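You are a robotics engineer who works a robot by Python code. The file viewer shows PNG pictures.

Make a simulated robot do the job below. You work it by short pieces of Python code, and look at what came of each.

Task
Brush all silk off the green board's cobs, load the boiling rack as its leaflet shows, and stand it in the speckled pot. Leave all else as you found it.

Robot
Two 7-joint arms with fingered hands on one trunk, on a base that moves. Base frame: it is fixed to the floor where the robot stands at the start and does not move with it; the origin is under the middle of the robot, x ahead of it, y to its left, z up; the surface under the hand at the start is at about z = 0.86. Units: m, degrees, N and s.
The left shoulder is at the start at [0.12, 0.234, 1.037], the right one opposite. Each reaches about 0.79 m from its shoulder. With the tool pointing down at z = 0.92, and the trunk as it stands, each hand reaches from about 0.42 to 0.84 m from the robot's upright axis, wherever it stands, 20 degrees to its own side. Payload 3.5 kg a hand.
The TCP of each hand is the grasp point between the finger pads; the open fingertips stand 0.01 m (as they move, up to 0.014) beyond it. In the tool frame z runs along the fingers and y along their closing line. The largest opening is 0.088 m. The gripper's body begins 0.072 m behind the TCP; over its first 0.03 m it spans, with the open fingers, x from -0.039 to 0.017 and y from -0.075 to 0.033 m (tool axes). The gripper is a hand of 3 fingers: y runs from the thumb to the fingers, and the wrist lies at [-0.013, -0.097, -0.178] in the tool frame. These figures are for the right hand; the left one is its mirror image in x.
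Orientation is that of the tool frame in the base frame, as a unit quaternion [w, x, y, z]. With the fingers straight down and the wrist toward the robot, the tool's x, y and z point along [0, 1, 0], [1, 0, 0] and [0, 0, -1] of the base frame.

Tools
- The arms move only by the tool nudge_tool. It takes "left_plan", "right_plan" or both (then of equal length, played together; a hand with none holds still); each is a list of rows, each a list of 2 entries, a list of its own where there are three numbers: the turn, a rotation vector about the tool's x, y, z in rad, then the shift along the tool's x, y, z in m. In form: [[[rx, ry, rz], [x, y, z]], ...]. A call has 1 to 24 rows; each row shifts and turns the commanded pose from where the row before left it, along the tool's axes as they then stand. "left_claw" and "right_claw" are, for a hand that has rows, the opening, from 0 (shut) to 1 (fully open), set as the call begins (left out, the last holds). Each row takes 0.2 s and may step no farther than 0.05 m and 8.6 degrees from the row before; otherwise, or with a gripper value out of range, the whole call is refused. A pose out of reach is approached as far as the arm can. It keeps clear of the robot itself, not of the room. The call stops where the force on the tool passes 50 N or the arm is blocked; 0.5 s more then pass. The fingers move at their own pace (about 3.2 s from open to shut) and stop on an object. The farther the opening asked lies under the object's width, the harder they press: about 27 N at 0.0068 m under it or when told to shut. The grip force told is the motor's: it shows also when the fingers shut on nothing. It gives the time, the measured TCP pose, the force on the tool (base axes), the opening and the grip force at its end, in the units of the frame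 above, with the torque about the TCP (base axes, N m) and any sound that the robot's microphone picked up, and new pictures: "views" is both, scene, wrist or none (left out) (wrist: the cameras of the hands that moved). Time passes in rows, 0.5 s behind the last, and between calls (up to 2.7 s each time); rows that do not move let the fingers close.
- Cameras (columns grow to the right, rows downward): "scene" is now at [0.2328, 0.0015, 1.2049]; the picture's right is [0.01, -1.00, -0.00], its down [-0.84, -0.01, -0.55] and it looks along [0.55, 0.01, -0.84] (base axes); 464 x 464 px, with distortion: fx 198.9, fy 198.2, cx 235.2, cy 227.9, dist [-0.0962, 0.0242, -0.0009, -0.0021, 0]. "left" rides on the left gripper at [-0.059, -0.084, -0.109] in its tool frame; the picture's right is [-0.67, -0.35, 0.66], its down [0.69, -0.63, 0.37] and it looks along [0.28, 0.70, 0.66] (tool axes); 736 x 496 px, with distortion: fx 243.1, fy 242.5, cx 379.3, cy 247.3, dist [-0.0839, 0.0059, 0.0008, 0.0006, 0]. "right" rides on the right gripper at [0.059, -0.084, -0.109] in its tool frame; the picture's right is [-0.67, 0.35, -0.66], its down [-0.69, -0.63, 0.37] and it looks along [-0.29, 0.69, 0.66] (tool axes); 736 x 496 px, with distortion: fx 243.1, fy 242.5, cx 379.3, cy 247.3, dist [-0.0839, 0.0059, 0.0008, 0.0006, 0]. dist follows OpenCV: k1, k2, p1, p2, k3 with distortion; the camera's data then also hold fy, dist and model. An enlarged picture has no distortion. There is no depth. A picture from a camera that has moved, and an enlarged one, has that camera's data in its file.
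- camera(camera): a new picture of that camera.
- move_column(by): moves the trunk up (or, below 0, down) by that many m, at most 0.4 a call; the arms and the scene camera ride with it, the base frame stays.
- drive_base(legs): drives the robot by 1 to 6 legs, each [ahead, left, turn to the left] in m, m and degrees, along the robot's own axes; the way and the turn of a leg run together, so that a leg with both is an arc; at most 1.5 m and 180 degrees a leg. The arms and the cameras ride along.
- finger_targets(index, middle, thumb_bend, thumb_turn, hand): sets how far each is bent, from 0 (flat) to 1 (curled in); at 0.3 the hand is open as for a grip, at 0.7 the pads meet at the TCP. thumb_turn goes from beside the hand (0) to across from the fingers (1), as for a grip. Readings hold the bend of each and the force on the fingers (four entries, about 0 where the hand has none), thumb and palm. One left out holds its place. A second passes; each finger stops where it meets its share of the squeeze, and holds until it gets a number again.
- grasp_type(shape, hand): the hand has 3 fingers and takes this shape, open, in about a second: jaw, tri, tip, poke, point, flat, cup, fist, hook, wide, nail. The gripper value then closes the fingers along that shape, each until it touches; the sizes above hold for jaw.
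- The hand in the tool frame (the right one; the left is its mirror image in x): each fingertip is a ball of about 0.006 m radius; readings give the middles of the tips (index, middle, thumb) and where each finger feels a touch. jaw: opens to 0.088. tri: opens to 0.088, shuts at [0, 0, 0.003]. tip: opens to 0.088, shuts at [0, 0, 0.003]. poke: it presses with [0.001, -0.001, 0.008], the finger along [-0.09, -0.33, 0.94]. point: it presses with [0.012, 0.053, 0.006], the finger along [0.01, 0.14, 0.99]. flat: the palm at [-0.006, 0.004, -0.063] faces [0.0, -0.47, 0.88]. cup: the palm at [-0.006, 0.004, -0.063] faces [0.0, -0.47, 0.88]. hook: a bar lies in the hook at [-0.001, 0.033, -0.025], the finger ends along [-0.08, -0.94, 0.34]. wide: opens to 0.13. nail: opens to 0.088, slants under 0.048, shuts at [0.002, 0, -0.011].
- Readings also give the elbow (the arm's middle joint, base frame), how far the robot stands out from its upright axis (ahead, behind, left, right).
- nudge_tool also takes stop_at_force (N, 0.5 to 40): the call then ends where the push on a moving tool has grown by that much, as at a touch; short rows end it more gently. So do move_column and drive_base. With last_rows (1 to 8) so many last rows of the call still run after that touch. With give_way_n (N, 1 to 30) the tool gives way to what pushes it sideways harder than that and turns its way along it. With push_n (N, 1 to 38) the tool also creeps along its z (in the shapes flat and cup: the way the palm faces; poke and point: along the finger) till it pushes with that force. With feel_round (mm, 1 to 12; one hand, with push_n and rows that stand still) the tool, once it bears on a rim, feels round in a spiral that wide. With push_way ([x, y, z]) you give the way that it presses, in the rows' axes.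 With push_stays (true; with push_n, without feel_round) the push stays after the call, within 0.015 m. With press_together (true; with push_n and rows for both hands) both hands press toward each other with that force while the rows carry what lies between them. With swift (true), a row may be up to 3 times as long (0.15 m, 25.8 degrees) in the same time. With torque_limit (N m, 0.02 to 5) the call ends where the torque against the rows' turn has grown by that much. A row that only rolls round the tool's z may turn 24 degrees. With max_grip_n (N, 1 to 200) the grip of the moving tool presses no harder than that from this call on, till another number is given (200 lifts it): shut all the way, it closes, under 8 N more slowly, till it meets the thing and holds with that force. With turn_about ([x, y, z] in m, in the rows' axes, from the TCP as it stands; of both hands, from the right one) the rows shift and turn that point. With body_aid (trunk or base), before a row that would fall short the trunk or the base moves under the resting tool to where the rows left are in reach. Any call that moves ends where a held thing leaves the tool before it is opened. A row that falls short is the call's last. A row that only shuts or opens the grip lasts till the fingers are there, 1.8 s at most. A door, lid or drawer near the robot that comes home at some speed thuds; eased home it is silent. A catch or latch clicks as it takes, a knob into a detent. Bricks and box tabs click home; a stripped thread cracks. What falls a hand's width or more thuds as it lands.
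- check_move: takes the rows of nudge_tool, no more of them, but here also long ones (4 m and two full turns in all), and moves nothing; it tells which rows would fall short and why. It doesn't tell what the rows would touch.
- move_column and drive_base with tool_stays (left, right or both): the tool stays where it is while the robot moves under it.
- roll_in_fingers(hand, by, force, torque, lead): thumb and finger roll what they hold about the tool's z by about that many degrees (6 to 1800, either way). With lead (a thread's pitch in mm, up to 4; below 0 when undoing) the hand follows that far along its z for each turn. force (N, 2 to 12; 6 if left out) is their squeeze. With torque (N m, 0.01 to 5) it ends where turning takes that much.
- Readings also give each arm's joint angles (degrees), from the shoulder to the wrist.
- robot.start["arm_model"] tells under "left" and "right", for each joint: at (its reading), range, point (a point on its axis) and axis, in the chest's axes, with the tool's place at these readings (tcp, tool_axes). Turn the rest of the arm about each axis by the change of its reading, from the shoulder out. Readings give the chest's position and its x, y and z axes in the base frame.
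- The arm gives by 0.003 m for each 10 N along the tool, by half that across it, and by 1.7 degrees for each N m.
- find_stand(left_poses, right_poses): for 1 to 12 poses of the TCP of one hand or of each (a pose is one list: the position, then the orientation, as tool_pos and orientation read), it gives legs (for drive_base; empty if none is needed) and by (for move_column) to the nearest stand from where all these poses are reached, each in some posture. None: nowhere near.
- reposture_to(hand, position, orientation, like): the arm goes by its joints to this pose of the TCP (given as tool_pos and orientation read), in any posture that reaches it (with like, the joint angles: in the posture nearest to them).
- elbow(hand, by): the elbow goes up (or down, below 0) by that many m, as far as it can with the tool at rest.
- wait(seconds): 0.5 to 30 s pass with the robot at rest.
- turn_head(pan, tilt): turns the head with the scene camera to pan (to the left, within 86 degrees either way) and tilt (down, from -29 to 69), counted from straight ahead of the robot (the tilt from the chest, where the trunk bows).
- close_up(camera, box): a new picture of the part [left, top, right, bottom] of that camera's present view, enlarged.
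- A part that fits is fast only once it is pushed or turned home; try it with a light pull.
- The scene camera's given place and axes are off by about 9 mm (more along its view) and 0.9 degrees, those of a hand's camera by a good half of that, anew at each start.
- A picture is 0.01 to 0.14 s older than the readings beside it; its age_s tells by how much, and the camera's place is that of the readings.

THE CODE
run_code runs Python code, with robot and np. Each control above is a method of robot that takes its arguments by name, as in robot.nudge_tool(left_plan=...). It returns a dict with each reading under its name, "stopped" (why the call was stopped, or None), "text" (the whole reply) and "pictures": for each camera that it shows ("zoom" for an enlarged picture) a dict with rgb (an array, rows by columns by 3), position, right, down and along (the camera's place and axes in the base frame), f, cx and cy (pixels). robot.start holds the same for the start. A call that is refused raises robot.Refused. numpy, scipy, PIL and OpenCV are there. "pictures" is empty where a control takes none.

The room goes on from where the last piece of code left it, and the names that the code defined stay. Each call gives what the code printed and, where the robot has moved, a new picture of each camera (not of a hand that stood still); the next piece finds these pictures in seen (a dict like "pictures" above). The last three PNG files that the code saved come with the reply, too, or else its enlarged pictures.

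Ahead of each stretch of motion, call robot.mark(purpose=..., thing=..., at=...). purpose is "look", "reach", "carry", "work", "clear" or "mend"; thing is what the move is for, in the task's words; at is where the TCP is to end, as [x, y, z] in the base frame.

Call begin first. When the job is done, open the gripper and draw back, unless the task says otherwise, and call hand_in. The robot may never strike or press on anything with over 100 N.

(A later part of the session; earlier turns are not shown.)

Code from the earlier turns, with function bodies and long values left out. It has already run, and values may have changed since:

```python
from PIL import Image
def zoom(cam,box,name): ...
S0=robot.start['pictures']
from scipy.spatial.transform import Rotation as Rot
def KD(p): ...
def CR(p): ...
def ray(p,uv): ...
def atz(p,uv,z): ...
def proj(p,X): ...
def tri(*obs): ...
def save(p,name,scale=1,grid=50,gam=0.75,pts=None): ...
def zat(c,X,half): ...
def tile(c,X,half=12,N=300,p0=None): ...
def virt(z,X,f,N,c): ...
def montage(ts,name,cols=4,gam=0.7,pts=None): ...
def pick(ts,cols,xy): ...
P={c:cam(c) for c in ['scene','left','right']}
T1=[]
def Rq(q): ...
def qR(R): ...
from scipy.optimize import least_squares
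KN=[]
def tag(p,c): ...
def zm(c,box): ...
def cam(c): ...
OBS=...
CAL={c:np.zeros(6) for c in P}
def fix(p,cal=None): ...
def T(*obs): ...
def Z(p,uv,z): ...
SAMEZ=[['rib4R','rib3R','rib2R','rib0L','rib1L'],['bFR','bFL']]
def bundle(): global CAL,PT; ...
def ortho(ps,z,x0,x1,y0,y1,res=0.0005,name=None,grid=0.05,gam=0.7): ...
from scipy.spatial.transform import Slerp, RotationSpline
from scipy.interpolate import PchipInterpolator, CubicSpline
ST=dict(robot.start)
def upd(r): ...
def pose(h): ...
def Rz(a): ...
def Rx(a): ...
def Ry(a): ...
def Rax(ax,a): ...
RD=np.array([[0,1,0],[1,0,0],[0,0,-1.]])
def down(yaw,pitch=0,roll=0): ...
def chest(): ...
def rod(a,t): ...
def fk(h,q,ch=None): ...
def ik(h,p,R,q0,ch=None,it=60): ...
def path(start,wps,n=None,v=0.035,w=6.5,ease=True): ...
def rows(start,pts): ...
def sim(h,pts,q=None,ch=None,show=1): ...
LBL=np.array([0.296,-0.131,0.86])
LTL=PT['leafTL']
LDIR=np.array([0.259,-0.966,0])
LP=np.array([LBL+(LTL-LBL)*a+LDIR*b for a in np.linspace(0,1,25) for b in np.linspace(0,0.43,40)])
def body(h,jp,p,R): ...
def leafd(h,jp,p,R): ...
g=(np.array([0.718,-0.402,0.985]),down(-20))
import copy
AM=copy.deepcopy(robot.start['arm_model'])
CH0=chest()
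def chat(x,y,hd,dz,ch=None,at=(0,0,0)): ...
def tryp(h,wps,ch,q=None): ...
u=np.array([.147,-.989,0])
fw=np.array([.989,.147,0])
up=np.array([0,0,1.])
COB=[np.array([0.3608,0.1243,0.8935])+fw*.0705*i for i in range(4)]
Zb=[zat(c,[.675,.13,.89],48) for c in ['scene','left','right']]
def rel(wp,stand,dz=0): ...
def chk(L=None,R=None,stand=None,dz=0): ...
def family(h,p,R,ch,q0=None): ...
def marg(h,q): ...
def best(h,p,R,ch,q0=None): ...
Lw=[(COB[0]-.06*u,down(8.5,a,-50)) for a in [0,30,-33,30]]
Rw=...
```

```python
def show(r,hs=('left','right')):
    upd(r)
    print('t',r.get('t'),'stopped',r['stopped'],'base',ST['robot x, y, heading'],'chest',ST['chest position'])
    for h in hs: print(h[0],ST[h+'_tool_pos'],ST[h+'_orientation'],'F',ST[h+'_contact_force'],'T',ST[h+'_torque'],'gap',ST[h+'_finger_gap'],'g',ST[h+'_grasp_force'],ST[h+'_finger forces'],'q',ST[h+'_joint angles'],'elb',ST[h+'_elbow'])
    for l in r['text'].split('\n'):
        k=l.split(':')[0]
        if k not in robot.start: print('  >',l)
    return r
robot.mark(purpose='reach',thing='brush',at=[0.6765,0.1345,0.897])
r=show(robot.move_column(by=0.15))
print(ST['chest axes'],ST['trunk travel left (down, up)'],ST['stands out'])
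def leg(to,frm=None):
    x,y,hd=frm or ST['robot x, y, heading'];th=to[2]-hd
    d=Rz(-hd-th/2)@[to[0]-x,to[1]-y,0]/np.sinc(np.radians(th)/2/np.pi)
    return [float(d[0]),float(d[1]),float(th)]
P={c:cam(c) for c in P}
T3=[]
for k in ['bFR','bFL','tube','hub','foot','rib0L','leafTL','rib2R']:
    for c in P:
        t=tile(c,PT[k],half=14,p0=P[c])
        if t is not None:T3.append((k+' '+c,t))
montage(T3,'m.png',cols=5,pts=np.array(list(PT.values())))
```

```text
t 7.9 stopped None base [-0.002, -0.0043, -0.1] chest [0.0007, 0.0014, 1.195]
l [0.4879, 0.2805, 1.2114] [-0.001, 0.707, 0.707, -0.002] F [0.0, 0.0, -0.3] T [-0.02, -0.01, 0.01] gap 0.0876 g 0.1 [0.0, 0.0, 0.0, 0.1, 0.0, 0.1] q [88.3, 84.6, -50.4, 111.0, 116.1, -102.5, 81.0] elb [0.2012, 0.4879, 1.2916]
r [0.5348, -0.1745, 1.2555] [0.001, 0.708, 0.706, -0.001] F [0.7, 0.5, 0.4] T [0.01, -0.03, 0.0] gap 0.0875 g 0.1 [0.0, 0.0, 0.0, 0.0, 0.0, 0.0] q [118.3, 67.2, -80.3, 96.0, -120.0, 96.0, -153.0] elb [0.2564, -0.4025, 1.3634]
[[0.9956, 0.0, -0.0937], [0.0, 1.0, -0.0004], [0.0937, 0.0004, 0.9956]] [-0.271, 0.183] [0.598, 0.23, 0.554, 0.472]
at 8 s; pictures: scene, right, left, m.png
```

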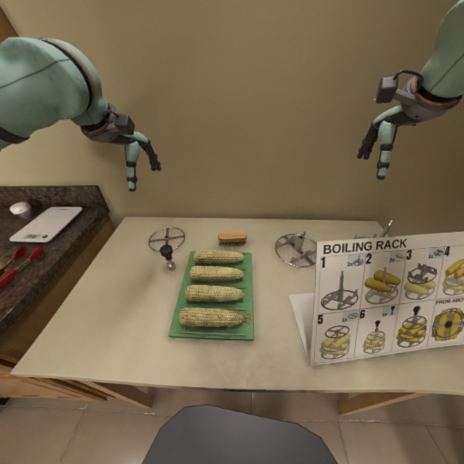

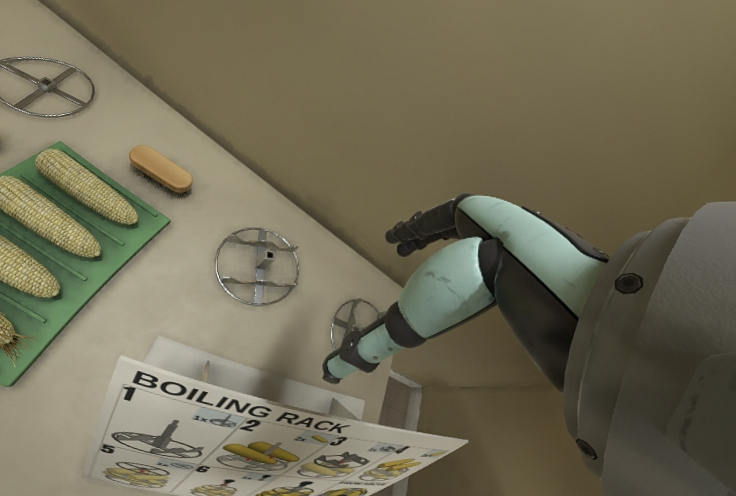

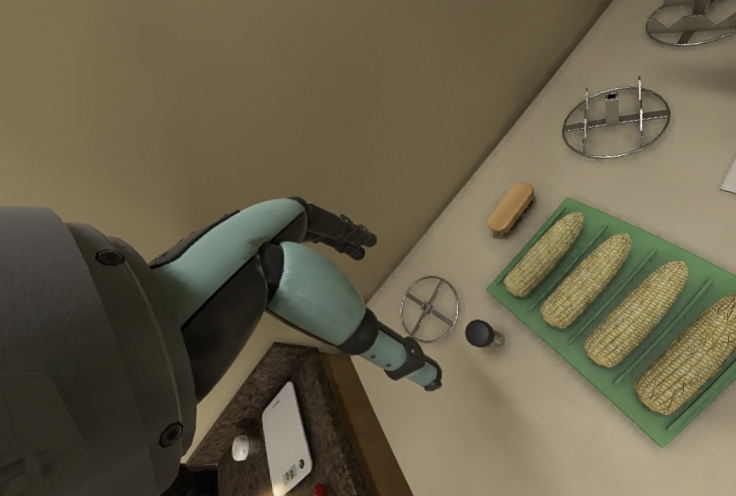

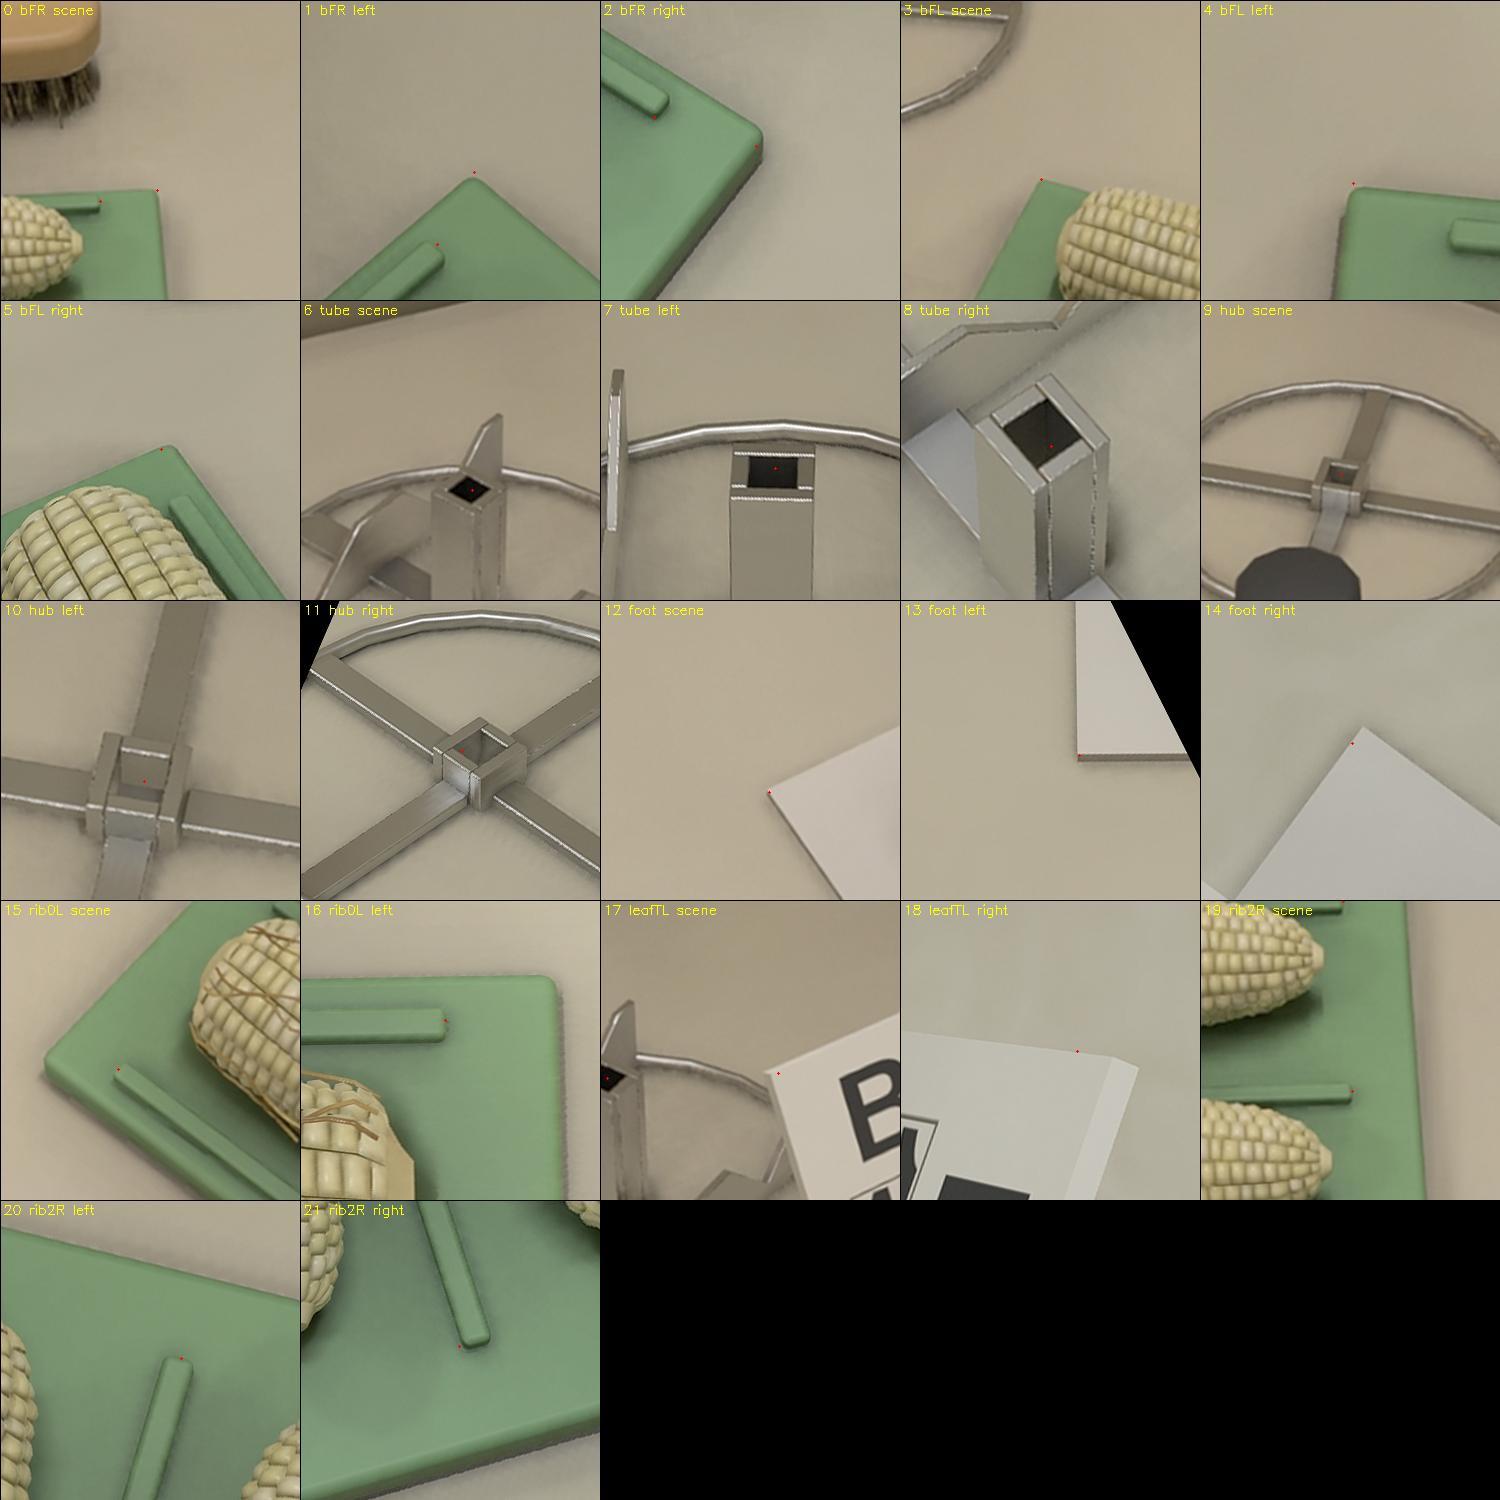

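```python
for xy in [(156,190),(473,176),(764,129),(1041,179),(1352,186),(171,444),(469,489),(773,473),(1043,429),(1341,473),(141,774),(480,747),(768,791),(1078,754),(1363,727),(119,1068),(444,1021),(772,1070),(1113,1057),(1352,1090),(179,1359),(476,1336)]:
    OBS.append(pick(T3,5,xy))
bundle()
for k,v in PT.items():print(k,v)
CH1=chest()
Ba=zm('left',[636,0,736,62]);Bb=zm('right',[320,285,410,365]);Bc=zm('scene',[340,195,420,275])
save(Ba,'z1.png');save(Bb,'z2.png');save(Bc,'z3.png')
for c in ['left','right']:
    p,R=pose(c);print(R.T@(P[c]['position']-p),(CR(P[c])@R).ravel())
    p,R=np.array(robot.start[c+'_tool_pos']),Rq(robot.start[c+'_orientation']);print(R.T@(S0[c]['position']-p),(CR(S0[c])@R).ravel())
```

```text
{'scene': array([-0.0023,  0.0059,  0.0055,  0.0238,  0.001 , -0.0139]), 'left': array([-0.0031, -0.0004,  0.0002,  0.0058, -0.0026, -0.0021]), 'right': array([ 0.0024,  0.0003, -0.0012, -0.0062, -0.0099, -0.0044])}
[0.0005 0.0005 0.0003 0.001  0.0011 0.0006 0.0006 0.0006 0.0009 0.0016
 0.0019 0.0011 0.0006 0.0005 0.0012 0.0022 0.0022 0.0012]
[0.3 0.6 2.3 0.5 0.8 1.3 0.4 1.  3.2 0.5 1.6 0.3 0.6 0.9 0.7 2.9 1.  0.4
 0.7 1.4 1.6 0.5 1.7 0.4 0.2 1.5 0.6 1.4 1.1 0.8 2.6 1.9 1.5 1.1 0.2 0.4
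 2.2 0.2 0.2 0.7 0.7 0.8 1.7 0.5 0.7 0.5 0.1 0.6 1.4 0.4 0.2 0.4 2.7 0.9
 0.3 2.9 1.1 0.6 2.6 0.8 2.5 1.1 0.9 1.6 1.5 0.7 1.1]
bFL [0.5956 0.2694 0.8704]
bFR [0.6273 0.053  0.8705]
foot [ 0.479  -0.0779  0.8625]
hub [0.6478 0.3893 0.8739]
leafTL [ 0.4391 -0.0894  1.1254]
rib0L [0.3114 0.2077 0.8767]
rib1L [0.3811 0.2178 0.8767]
rib2R [0.4764 0.0509 0.8768]
rib3R [0.5455 0.0607 0.8768]
rib4R [0.6151 0.0711 0.8767]
tube [ 0.6803 -0.1156  0.9229]
[-0.0605 -0.0854 -0.1092] [-0.6695 -0.3479  0.6563  0.6851 -0.6308  0.3645  0.2871  0.6936  0.6606]
[-0.0594 -0.0849 -0.1088] [-0.6714 -0.3494  0.6534  0.6856 -0.6279  0.3686  0.2815  0.6955  0.6611]
[ 0.0611 -0.0817 -0.1084] [-0.6697  0.3508 -0.6546 -0.6866 -0.6283  0.3657 -0.283   0.6944  0.6616]
[ 0.0582 -0.0822 -0.1084] [-0.6695  0.3515 -0.6544 -0.6872 -0.6276  0.3659 -0.2821  0.6946  0.6617]
at 8 s; pictures: z1.png, z2.png, z3.png
```

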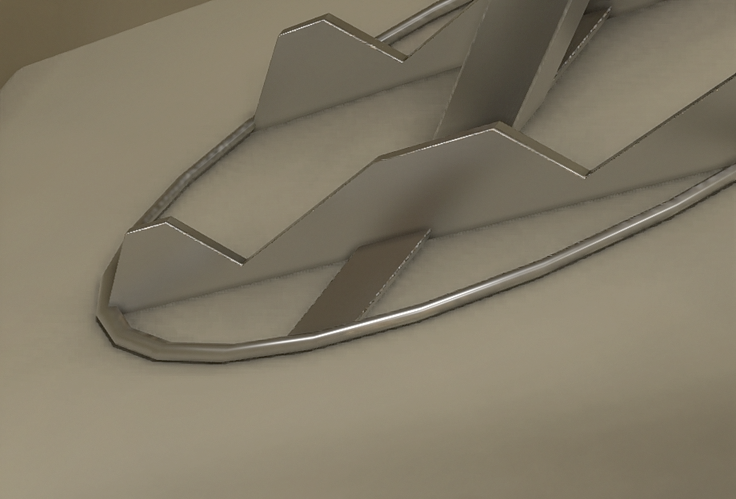

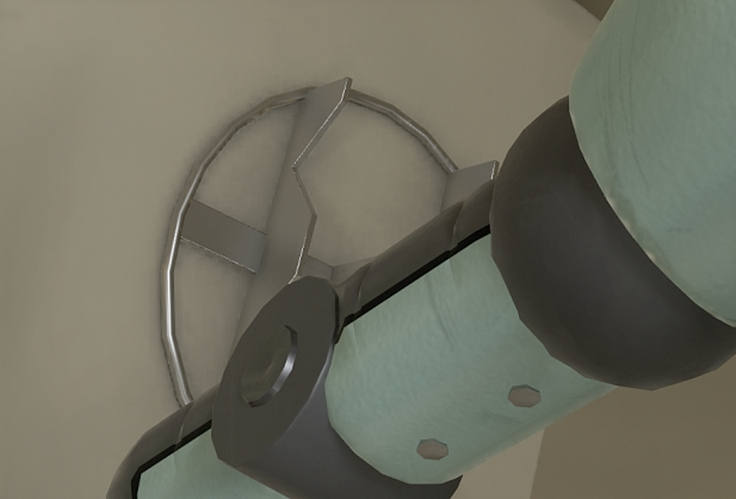

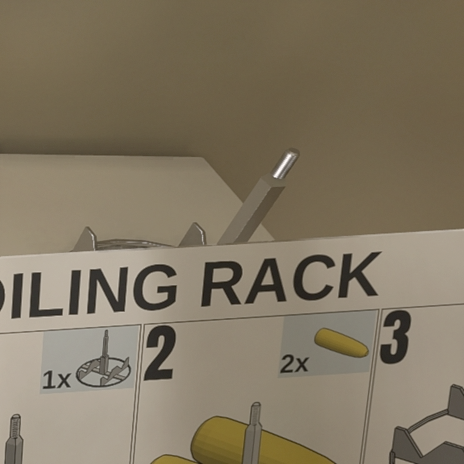

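```python
for c in ['left','right','scene']:
    for p in [S0[c]]+[t for k,t in T1 if k.endswith(c)][:2]+[P[c]]+[t for k,t in T3 if k.endswith(c)][::2]+[seen[c],cam(c)]: print(c,p['position'],p.get('R0',CR(p))[2])
r=robot.check_move(right_plan=[[[0,0,0],[0,0,0]]]);print(r)
print(robot.camera(camera='right')['text'])
```

```text
left [0.4022 0.221  1.172 ] [ 0.6938  0.2844 -0.6617]
left [0.4026 0.2212 1.1718] [ 0.6931  0.2842 -0.6625]
left [0.4026 0.2212 1.1718] [ 0.6931  0.2842 -0.6625]
left [0.403  0.2202 1.321 ] [ 0.6908  0.2862 -0.6639]
left [0.403  0.2202 1.321 ] [ 0.6908  0.2862 -0.6639]
left [0.403  0.2202 1.321 ] [ 0.6908  0.2862 -0.6639]
left [0.403  0.2202 1.321 ] [ 0.6908  0.2862 -0.6639]
left [0.403  0.2202 1.321 ] [ 0.6908  0.2862 -0.6639]
left [0.403  0.2202 1.321 ] [ 0.6908  0.2862 -0.6639]
left [0.403  0.2202 1.321 ] [ 0.6908  0.2862 -0.6639]
right [ 0.4506 -0.1142  1.2153] [ 0.6929 -0.285  -0.6623]
right [ 0.4509 -0.1142  1.2152] [ 0.6923 -0.2853 -0.6628]
right [ 0.4509 -0.1142  1.2152] [ 0.6923 -0.2853 -0.6628]
right [ 0.4533 -0.1129  1.3637] [ 0.6936 -0.2868 -0.6608]
right [ 0.4533 -0.1129  1.3637] [ 0.6936 -0.2868 -0.6608]
right [ 0.4533 -0.1129  1.3637] [ 0.6936 -0.2868 -0.6608]
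right [ 0.4533 -0.1129  1.3637] [ 0.6936 -0.2868 -0.6608]
right [ 0.4533 -0.1129  1.3637] [ 0.6936 -0.2868 -0.6608]
right [ 0.4533 -0.1129  1.3637] [ 0.6936 -0.2868 -0.6608]
right [ 0.4533 -0.1129  1.3637] [ 0.6936 -0.2868 -0.6608]
scene [0.2328 0.0015 1.2049] [ 0.5459  0.008  -0.8378]
scene [0.2362 0.0174 1.2108] [ 0.5904  0.1389 -0.7951]
scene [0.2362 0.0174 1.2108] [ 0.5904  0.1389 -0.7951]
scene [0.1376 0.0174 1.4033] [ 0.7376  0.1389 -0.6608]
scene [0.1376 0.0174 1.4033] [ 0.7376  0.1389 -0.6608]
scene [0.1376 0.0174 1.4033] [ 0.7376  0.1389 -0.6608]
scene [0.1376 0.0174 1.4033] [ 0.7376  0.1389 -0.6608]
scene [0.1376 0.0174 1.4033] [ 0.7376  0.1389 -0.6608]
scene [0.1376 0.0174 1.4033] [ 0.7376  0.1389 -0.6608]
scene [0.1376 0.0174 1.4033] [ 0.7376  0.1389 -0.6608]
{'stopped': None, 'text': 'every row is in reach\nright fingertips at the last pose, as now bent (base frame): [[0.581, -0.168, 1.255], [0.582, -0.182, 1.254], [0.482, -0.173, 1.256]]', 'every row is in reach': '', 'right fingertips at the last pose, as now bent (base frame)': [[0.581, -0.168, 1.255], [0.582, -0.182, 1.254], [0.482, -0.173, 1.256]], 'pictures': {}}
taken
at 8 s; pictures: scene
```

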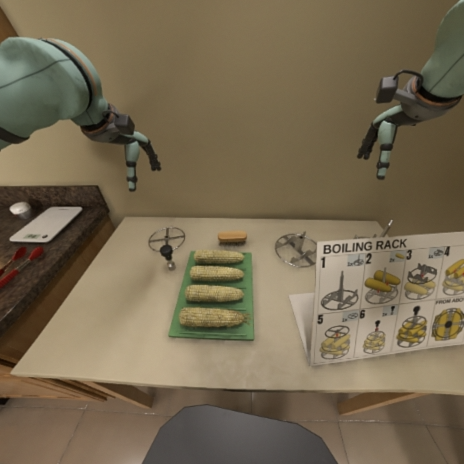

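```python
def vkey(p): return (p['cam'],)+tuple(np.round(p['position'],4))
VIEW={}
def fix(p,cal=None):
    if p.get('fixed'): return p
    x=CAL[p['cam']]+VIEW.get(vkey(p),0);Rw=Rot.from_rotvec(p['R0'].T@x[3:]).as_matrix()
    q=dict(p);q['position']=p['position']+p['R0'].T@x[:3]
    for k in ['right','down','along']: q[k]=Rw@p[k]
    q['fixed']=True
    return q
def bundle():
    global CAL,PT,VIEW
    names=sorted({o[0] for o in OBS})
    X0=[tri(*[(p,uv) for k,p,uv in OBS if k==n])[0] for n in names]
    cs=list(CAL);al=[(names.index(k),np.zeros(3),p,uv,0.0004) for k,p,uv in OBS]+[(-1,X,p,uv,np.hypot(s,.001)) for X,p,uv,s in KN]
    vs=sorted({vkey(a[2]) for a in al});nv=len(vs)
    I=np.array([a[0] for a in al]);XK=np.array([a[1] for a in al]);O=np.array([a[2]['position'] for a in al]);D=np.array([ray(a[2],a[3]) for a in al]);S=np.array([a[4] for a in al])
    R0s=np.array([a[2]['R0'] for a in al]);ci=[cs.index(a[2]['cam']) for a in al];vi=[vs.index(vkey(a[2])) for a in al]
    pr=np.r_[np.ravel([(1 if c=='scene' else .55)*np.array([.005,.005,.008,.01,.01,.01]) for c in cs]),np.tile([.0009]*3+[.002]*3,nv)]
    def res(x):
        Xs=x[18+6*nv:].reshape(-1,3);c=x[:18].reshape(3,6)[ci]+x[18:18+6*nv].reshape(-1,6)[vi]
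        X=np.where((I>=0)[:,None],Xs[I],XK)
        e=np.cross(X-O-np.einsum('nji,nj->ni',R0s,c[:,:3]),Rot.from_rotvec(np.einsum('nji,nj->ni',R0s,c[:,3:])).apply(D))/S[:,None]
        o=[e.ravel(),x[:18+6*nv]/pr]
        for g in SAMEZ:
            z=np.array([Xs[names.index(n)][2] for n in g]);o.append((z-z.mean())/.0003)
        return np.concatenate(o)
    s=least_squares(res,np.r_[np.zeros(18+6*nv),np.ravel(X0)],loss='soft_l1',f_scale=2)
    CAL={c:s.x[6*j:6*j+6] for j,c in enumerate(cs)};PT=dict(zip(names,s.x[18+6*nv:].reshape(-1,3)));VIEW=dict(zip(vs,s.x[18:18+6*nv].reshape(-1,6)))
    sd=np.sqrt(np.diag(np.linalg.inv(s.jac.T@s.jac)))
    print(CAL);print(sd[:18]);print('max res',np.linalg.norm(s.fun[:3*len(al)].reshape(-1,3),axis=1).max().round(1))
bundle();print(PT)
def kabsch(A,B):
    a,b=A.mean(0),B.mean(0);U,_,Vt=np.linalg.svd((B-b).T@(A-a));R=U@np.diag([1,1,np.linalg.det(U@Vt)])@Vt;return b-R@a,R
def cmd(h):
    "the pose that the next rows start from, as check_move previews it"
    ft=np.array(ST[h+'_fingertips']);A=[];B=[]
    for s in [[.2003,.2,.2],[-.2,-.2005,.2],[.2,-.2,-.2007],[-.2002,.2004,-.2001]]:
        r=robot.check_move(**{h+'_plan':[[[0,0,0],s]]})
        A+=list(ft+s);B+=r[h+' fingertips at the last pose, as now bent (base frame)']
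    t,R=kabsch(np.array(A),np.array(B));e=np.abs(np.array(A)@R.T+t-B).max()
    if e>.002: print('cmd fit',e)
    return t,R
robot.mark(purpose='reach',thing='brush',at=[0.675,0.134,0.897])
r=show(robot.drive_base(legs=[leg((-0.075,0.27,8.5),(0,0,0))]))
import time;t0=time.time()
for h in ['left','right']: c=cmd(h);print(c[0],np.round(qR(c[1]),4))
print(time.time()-t0)
```

```text
{'scene': array([-0.0019,  0.005 ,  0.0051,  0.0222, -0.0005, -0.0129]), 'left': array([-0.0027, -0.0009, -0.0005,  0.0037, -0.0049, -0.0011]), 'right': array([ 0.0011,  0.0026, -0.0023,  0.    , -0.005 , -0.0021])}
[0.001  0.0011 0.0008 0.0024 0.0021 0.0017 0.0011 0.0011 0.0013 0.0026
 0.0031 0.002  0.001  0.0011 0.0014 0.0027 0.003  0.0021]
max res 1.5
{'bFL': array([0.596 , 0.2702, 0.8699]), 'bFR': array([0.6278, 0.0533, 0.87  ]), 'foot': array([ 0.4794, -0.0781,  0.8617]), 'hub': array([0.6483, 0.3906, 0.8733]), 'leafTL': array([ 0.4381, -0.0894,  1.1263]), 'rib0L': array([0.3112, 0.208 , 0.8765]), 'rib1L': array([0.381 , 0.2184, 0.8764]), 'rib2R': array([0.4766, 0.051 , 0.8765]), 'rib3R': array([0.546 , 0.061 , 0.8765]), 'rib4R': array([0.6156, 0.0714, 0.8764]), 'tube': array([ 0.6812, -0.1158,  0.922 ])}
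t 10.5 stopped None base [-0.0779, 0.2709, 8.6] chest [-0.0761, 0.272, 1.1958]
l [0.3629, 0.6221, 1.2126] [0.0, 0.653, 0.758, -0.001] F [0.4, -0.1, 0.1] T [0.02, 0.0, 0.01] gap 0.0876 g 0.0 [0.0, 0.0, 0.1, 0.0, 0.0, 0.0] q [88.4, 84.7, -50.4, 111.1, 116.2, -102.6, 81.0] elb [0.0533, 0.7839, 1.2901]
r [0.4769, 0.1797, 1.2569] [0.0, 0.653, 0.757, -0.001] F [-0.8, 0.3, 0.3] T [0.01, 0.0, 0.01] gap 0.0875 g 0.0 [0.0, 0.0, 0.0, 0.0, 0.0, 0.1] q [118.4, 67.3, -80.3, 96.0, -120.0, 96.1, -153.0] elb [0.2391, -0.0891, 1.3658]
[0.3617 0.6191 1.2146] [-0.0002  0.6528  0.7576 -0.0009]
[0.4749 0.1782 1.2574] [ 0.0013  0.6533  0.7571 -0.0006]
3.783686399459839
at 11 s; pictures: scene, right, left
```

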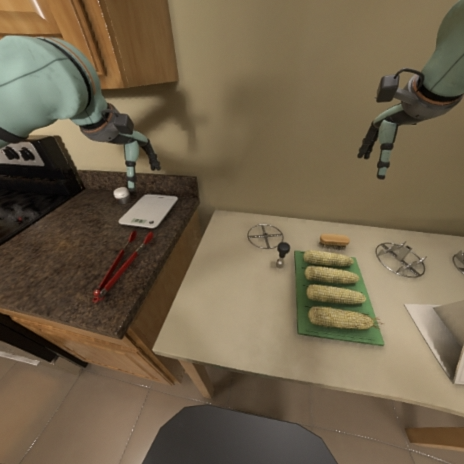

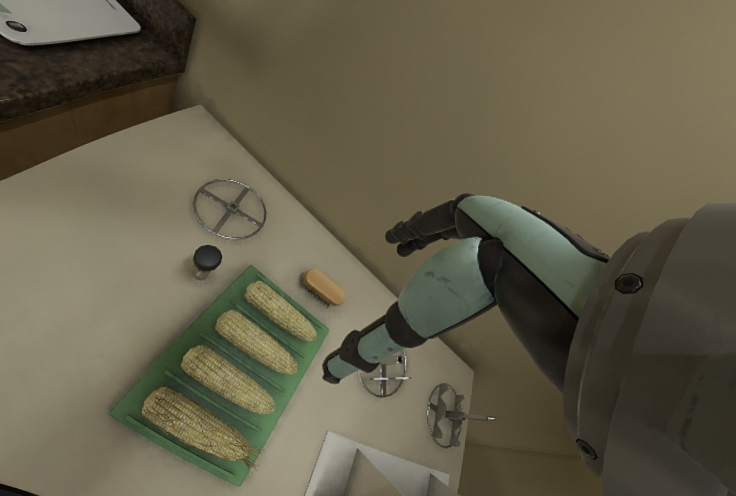

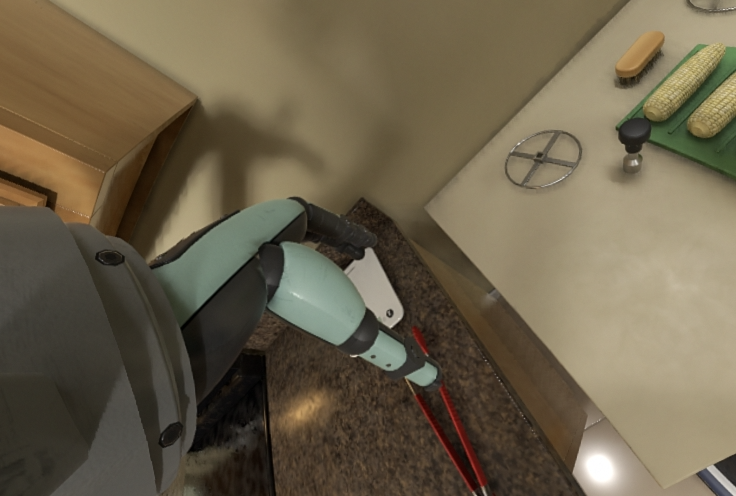

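```python
BR=np.array([0.6755,0.1345,0.8965])
for pit in [0,10]:
    G=(BR,down(11.9,pit,15))
    print(chk(R=[G]));f=family('right',*G,chest())
    print([(a[1][3].round(2).tolist(),round(leafd('right',a[1],*G),3)) for a in f[::3]])
P={c:cam(c) for c in P}
post,e=T((Bc,(293,151)),(P['right'],(495,419)));print(post,e)
T4=[]
for k,X in [(k,PT[k]) for k in ['bFR','bFL','tube','hub','foot','rib0L']]+[('post',post),('knob',[.513,.307,.955])]:
    for c in P:
        t=tile(c,X,half=14 if k!='knob' else 24,p0=P[c])
        if t is not None:T4.append((k+' '+c,t))
montage(T4,'m.png',cols=5,pts=np.array(list(PT.values())))
Bd=zm('right',[405,375,515,455]);save(Bd,'z1.png',1.5)
```

```text
right hand would fall short: row 1 (row 1: joint 7 at its end (1 is at the shoulder); short by 0.048 m and 2.0 degrees; the last pose is in reach with the trunk moved by -0.1 m; with body_aid the robot looks for a place from which the rows are in reach)
[]
right hand would fall short: row 1 (row 1: joint 7 at its end (1 is at the shoulder); short by 0.014 m and 1.0 degrees; another posture of the arm reaches the last pose; with body_aid the robot looks for a place from which the rows are in reach)
[]
[ 0.7118 -0.4009  1.0146] [0.0009, 0.0009]
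at 11 s; pictures: scene, m.png, z1.png
```

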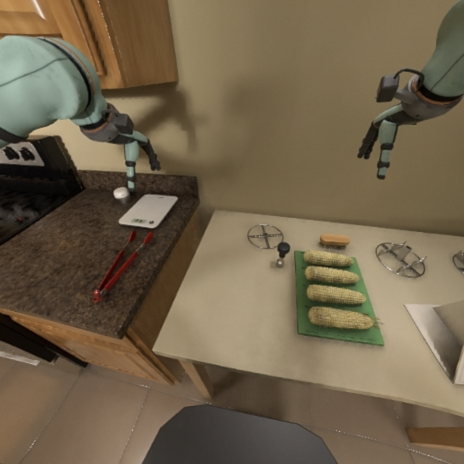

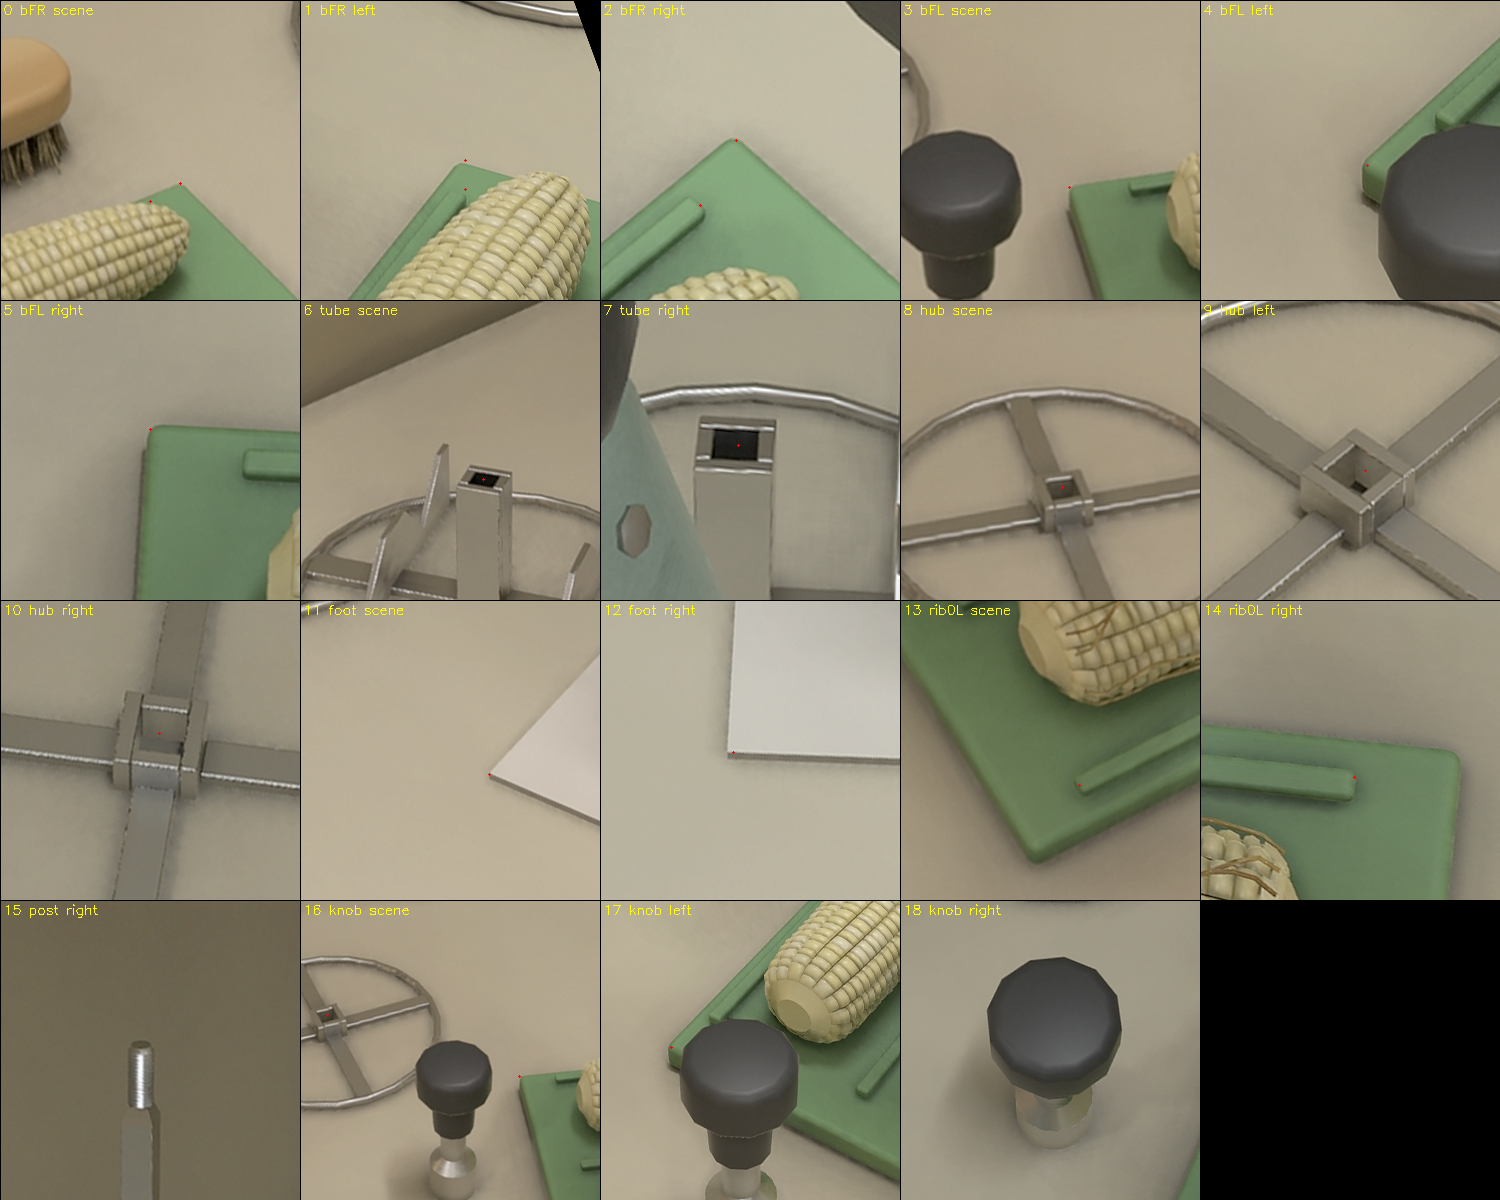

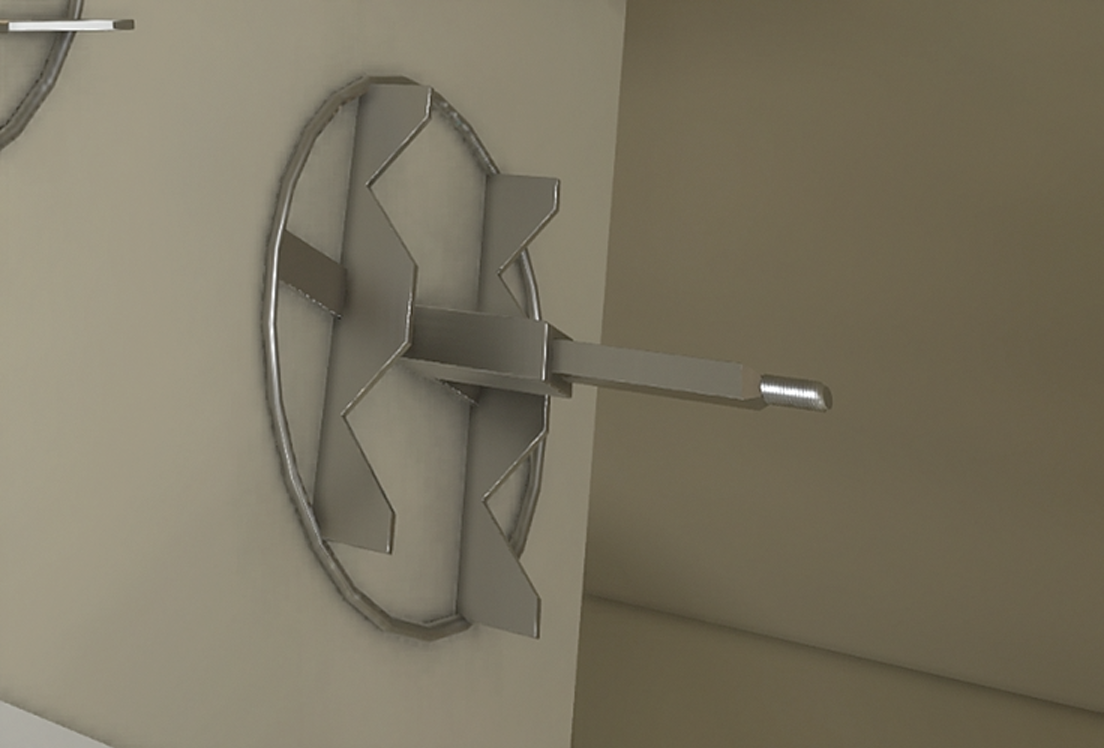

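```python
for xy in [(180,184),(461,163),(733,138),(1070,186),(151,426),(485,480),(736,444),(1063,487),(1357,469),(162,729),(488,774),(728,751),(1079,785),(1353,778),(141,1045),(454,1061),(739,1056),(1055,1006)]:
    OBS.append(pick(T4,5,xy))
OBS+=[('post',Bc,(293,151)),('post',Bd,(827/1.5,397/1.5)),pick(T1,5,(447,729))]
bundle();print(PT)
def chm(x,y,hd,dz):
    t=dz/.15;c=CH0[0]+(CH1[0]-CH0[0])*min(t,1.47)+[0,0,max(0,dz-.22)]
    return Rz(hd)@c+[x,y,0],Rz(hd)@Ry(max(0,16.9-11.5*t))
for dz in [.09,.06,.03]:
  for pit,ro in [(0,15),(6,12)]:
    G=(BR,down(11.9,pit,ro));f=family('right',*G,chm(-.077,.271,8.5,dz))
    print(dz,pit,[(a[1][3].round(2).tolist(),int(a[0][6]),float(round(leafd('right',a[1],*G),3))) for a in f[::3]])
```

```text
{'scene': array([-0.0022,  0.0043,  0.0049,  0.0208, -0.0001, -0.0129]), 'left': array([-0.0029, -0.0013, -0.0005,  0.003 , -0.0032, -0.0008]), 'right': array([ 0.0001,  0.0032, -0.0031,  0.0004, -0.0031, -0.0021])}
[0.0009 0.001  0.0007 0.0022 0.0018 0.0015 0.001  0.0009 0.0011 0.0023
 0.0025 0.0017 0.0009 0.001  0.001  0.0023 0.0023 0.0018]
max res 3.1
{'bFL': array([0.5959, 0.27  , 0.8699]), 'bFR': array([0.6276, 0.0533, 0.8699]), 'foot': array([ 0.4792, -0.078 ,  0.8622]), 'hub': array([0.6485, 0.3907, 0.8727]), 'knob': array([0.5178, 0.3111, 0.9566]), 'leafTL': array([ 0.4375, -0.089 ,  1.127 ]), 'post': array([ 0.7109, -0.4005,  1.0163]), 'rib0L': array([0.3109, 0.208 , 0.8768]), 'rib1L': array([0.3809, 0.2183, 0.8767]), 'rib2R': array([0.4763, 0.0509, 0.8767]), 'rib3R': array([0.5457, 0.0609, 0.8767]), 'rib4R': array([0.6152, 0.0713, 0.8766]), 'tube': array([ 0.6807, -0.1158,  0.9222])}
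0.09 0 []
0.09 6 [([0.31, -0.06, 1.07], -169, 0.027), ([0.32, -0.07, 1.1], -162, 0.027), ([0.32, -0.06, 1.14], -159, 0.032), ([0.33, -0.04, 1.17], -161, 0.042)]
0.06 0 [([0.33, -0.07, 1.09], -170, 0.018), ([0.33, -0.06, 1.12], -168, 0.024)]
0.06 6 [([0.32, -0.07, 1.03], -169, 0.015), ([0.32, -0.08, 1.08], -161, 0.012), ([0.32, -0.08, 1.12], -156, 0.018), ([0.33, -0.06, 1.15], -154, 0.028), ([0.33, -0.04, 1.18], -159, 0.042)]
0.03 0 [([0.33, -0.08, 1.06], -168, 0.006), ([0.34, -0.08, 1.1], -165, 0.01), ([0.34, -0.06, 1.13], -166, 0.021)]
0.03 6 [([0.33, -0.09, 1.02], -167, -0.001), ([0.33, -0.09, 1.06], -159, -0.0), ([0.33, -0.09, 1.1], -154, 0.007), ([0.33, -0.07, 1.14], -152, 0.02), ([0.33, -0.05, 1.17], -155, 0.034), ([0.33, -0.03, 1.19], -166, 0.049)]
at 11 s; pictures: none, as the robot has not moved
```

```python
for st in [(-.077,.271,8.5),(-.07,.34,8.5)]:
 for dz in [.09,.06]:
  for pit,ro in [(8,0),(8,6),(8,14)]:
    G=(BR,down(11.9,pit,ro));f=family('right',*G,chm(*st,dz))
    print(st,dz,pit,ro,[(int(a[0][3]),int(a[0][6]),float(round(leafd('right',a[1],*G),3))) for a in f[::3]])
save(zm('scene',[330,0,464,190]),'z1.png',2)
```

```text
(-0.077, 0.271, 8.5) 0.09 8 0 [(65, -166, 0.04), (65, -155, 0.037), (65, -145, 0.043), (65, -135, 0.056), (65, -128, 0.077)]
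(-0.077, 0.271, 8.5) 0.09 8 6 [(63, -169, 0.036), (64, -158, 0.03), (64, -150, 0.034), (64, -143, 0.044), (64, -140, 0.061), (63, -148, 0.078), (63, -165, 0.086)]
(-0.077, 0.271, 8.5) 0.09 8 14 [(61, -168, 0.023), (61, -161, 0.022), (61, -158, 0.026), (61, -160, 0.036)]
(-0.077, 0.271, 8.5) 0.06 8 0 [(71, -169, 0.019), (72, -158, 0.022), (72, -148, 0.027), (72, -138, 0.039), (72, -130, 0.059), (71, -124, 0.085)]
(-0.077, 0.271, 8.5) 0.06 8 6 [(70, -167, 0.017), (70, -157, 0.016), (71, -148, 0.021), (71, -141, 0.034), (70, -137, 0.051), (70, -142, 0.072)]
(-0.077, 0.271, 8.5) 0.06 8 14 [(68, -168, 0.011), (68, -160, 0.007), (68, -154, 0.013), (68, -153, 0.022), (68, -159, 0.035)]
(-0.07, 0.34, 8.5) 0.09 8 0 [(68, -167, 0.061), (69, -157, 0.061), (69, -148, 0.067), (69, -141, 0.08), (68, -137, 0.101)]
(-0.07, 0.34, 8.5) 0.09 8 6 [(66, -168, 0.054), (66, -161, 0.054), (66, -156, 0.06), (66, -156, 0.072), (66, -165, 0.085)]
(-0.07, 0.34, 8.5) 0.09 8 14 []
(-0.07, 0.34, 8.5) 0.06 8 0 [(74, -166, 0.048), (75, -157, 0.049), (75, -148, 0.058), (75, -141, 0.07), (74, -136, 0.092)]
(-0.07, 0.34, 8.5) 0.06 8 6 [(72, -169, 0.043), (73, -161, 0.043), (73, -155, 0.049), (73, -152, 0.059), (72, -155, 0.074), (72, -168, 0.087)]
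(-0.07, 0.34, 8.5) 0.06 8 14 [(69, -169, 0.035), (69, -168, 0.039)]
at 11 s; pictures: z1.png
```

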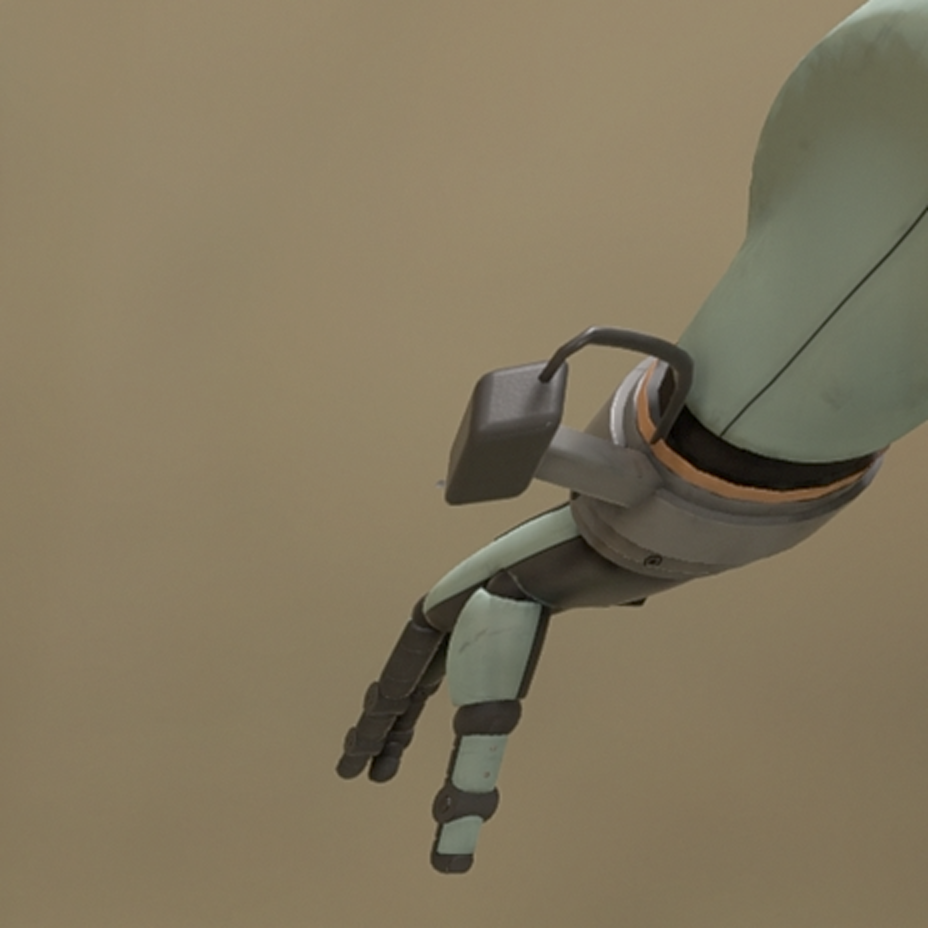

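```python
def plan(L=None,R=None,n=None,v=0.035,w=6.5,ease=True,raw=False):
    W={h:x for h,x in [('left',L),('right',R)] if x is not None}
    S={h:cmd(h) for h in W}
    if raw: return S,W
    if n is None: n=max(len(path(S[h],W[h],None,v,w,ease)) for h in W)
    while True:
        PP={h:path(S[h],W[h],n,v,w,ease) for h in W}
        if all(np.linalg.norm(a)<np.radians(8.5) and np.linalg.norm(b)<.0495 for h in W for a,b in rows(S[h],PP[h])): return S,PP
        n+=1
def go(L=None,R=None,n=None,v=0.035,w=6.5,ease=True,raw=False,lc=None,rc=None,hold=0,pre=0,force=False,dry=False,**kw):
    S,PP=plan(L,R,n,v,w,ease,raw)
    z=[[0,0,0],[0,0,0]]
    RW={h:[z]*pre+rows(S[h],PP[h])+[z]*hold for h in S};N=len(next(iter(RW.values())))
    k=int(np.ceil(N/24));m=int(np.ceil(N/k))
    if lc is not None:kw['left_claw']=lc
    if rc is not None:kw['right_claw']=rc
    for i in range(0,N,m):
        a={h+'_plan':RW[h][i:i+m] for h in RW}
        t=robot.check_move(**a)['text']
        if 'every row is in reach' not in t or dry:
            print('CHECK',N,' | '.join(l for l in t.split('\n') if 'fingertips' not in l))
            if dry: return PP
            if not force: raise RuntimeError('short')
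        r=show(robot.nudge_tool(**a,**kw),list(RW))
        if r['stopped']:break
    return r
def grip(h,val,n=1,**kw):
    return show(robot.nudge_tool(**{h+'_plan':[[[0,0,0],[0,0,0]]]*n,h+'_claw':val},**kw),[h])
def leafnow(h):
    p,R,jp,_=fk(h,ST[h+'_joint angles']);return round(leafd(h,jp,p,R),3)
BR=np.array([0.674,0.1343,0.8965]);RB=down(11.9,5,5)
robot.mark(purpose='reach',thing='brush',at=BR.tolist())
show(robot.move_column(by=-0.065),[])
print(chk(R=[(BR+[-.015,0,.06],RB),(BR,RB)]))
go(R=[(BR+[-.015,0,.06],RB)],rc=0.72);print(leafnow('right'))
Zb=[zat(c,[.675,.13,.89],h) for c,h in [('scene',40),('left',42),('right',75)]]
Image.fromarray(np.vstack([np.hstack([ortho([p],z,0.61,0.74,0.055,0.205,res=0.0003,grid=0.025) for p in Zb]) for z in [0.886,0.904]])).save('o1.png')
```

```text
t 11.9 stopped None base [-0.0777, 0.2707, 8.6] chest [-0.0537, 0.275, 1.1283]
every row is in reach
t 14.3 stopped None base [-0.0778, 0.2707, 8.6] chest [-0.053, 0.2752, 1.1279]
r [0.6622, 0.1348, 0.9558] [-0.005, 0.628, 0.776, 0.061] F [-0.8, 0.6, -0.7] T [-0.01, -0.01, 0.0] gap 0.0652 g 0.1 [0.1, 0.1, 0.1, 0.0, 0.0, 0.0] q [89.9, 57.6, -78.9, 69.4, -117.9, 52.6, -156.0] elb [0.3108, -0.0731, 1.1517]
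  > right joints allow a turn about the tool's z of: [80.0, -10.0]
0.036
at 14 s; pictures: scene, right, left, o1.png
```

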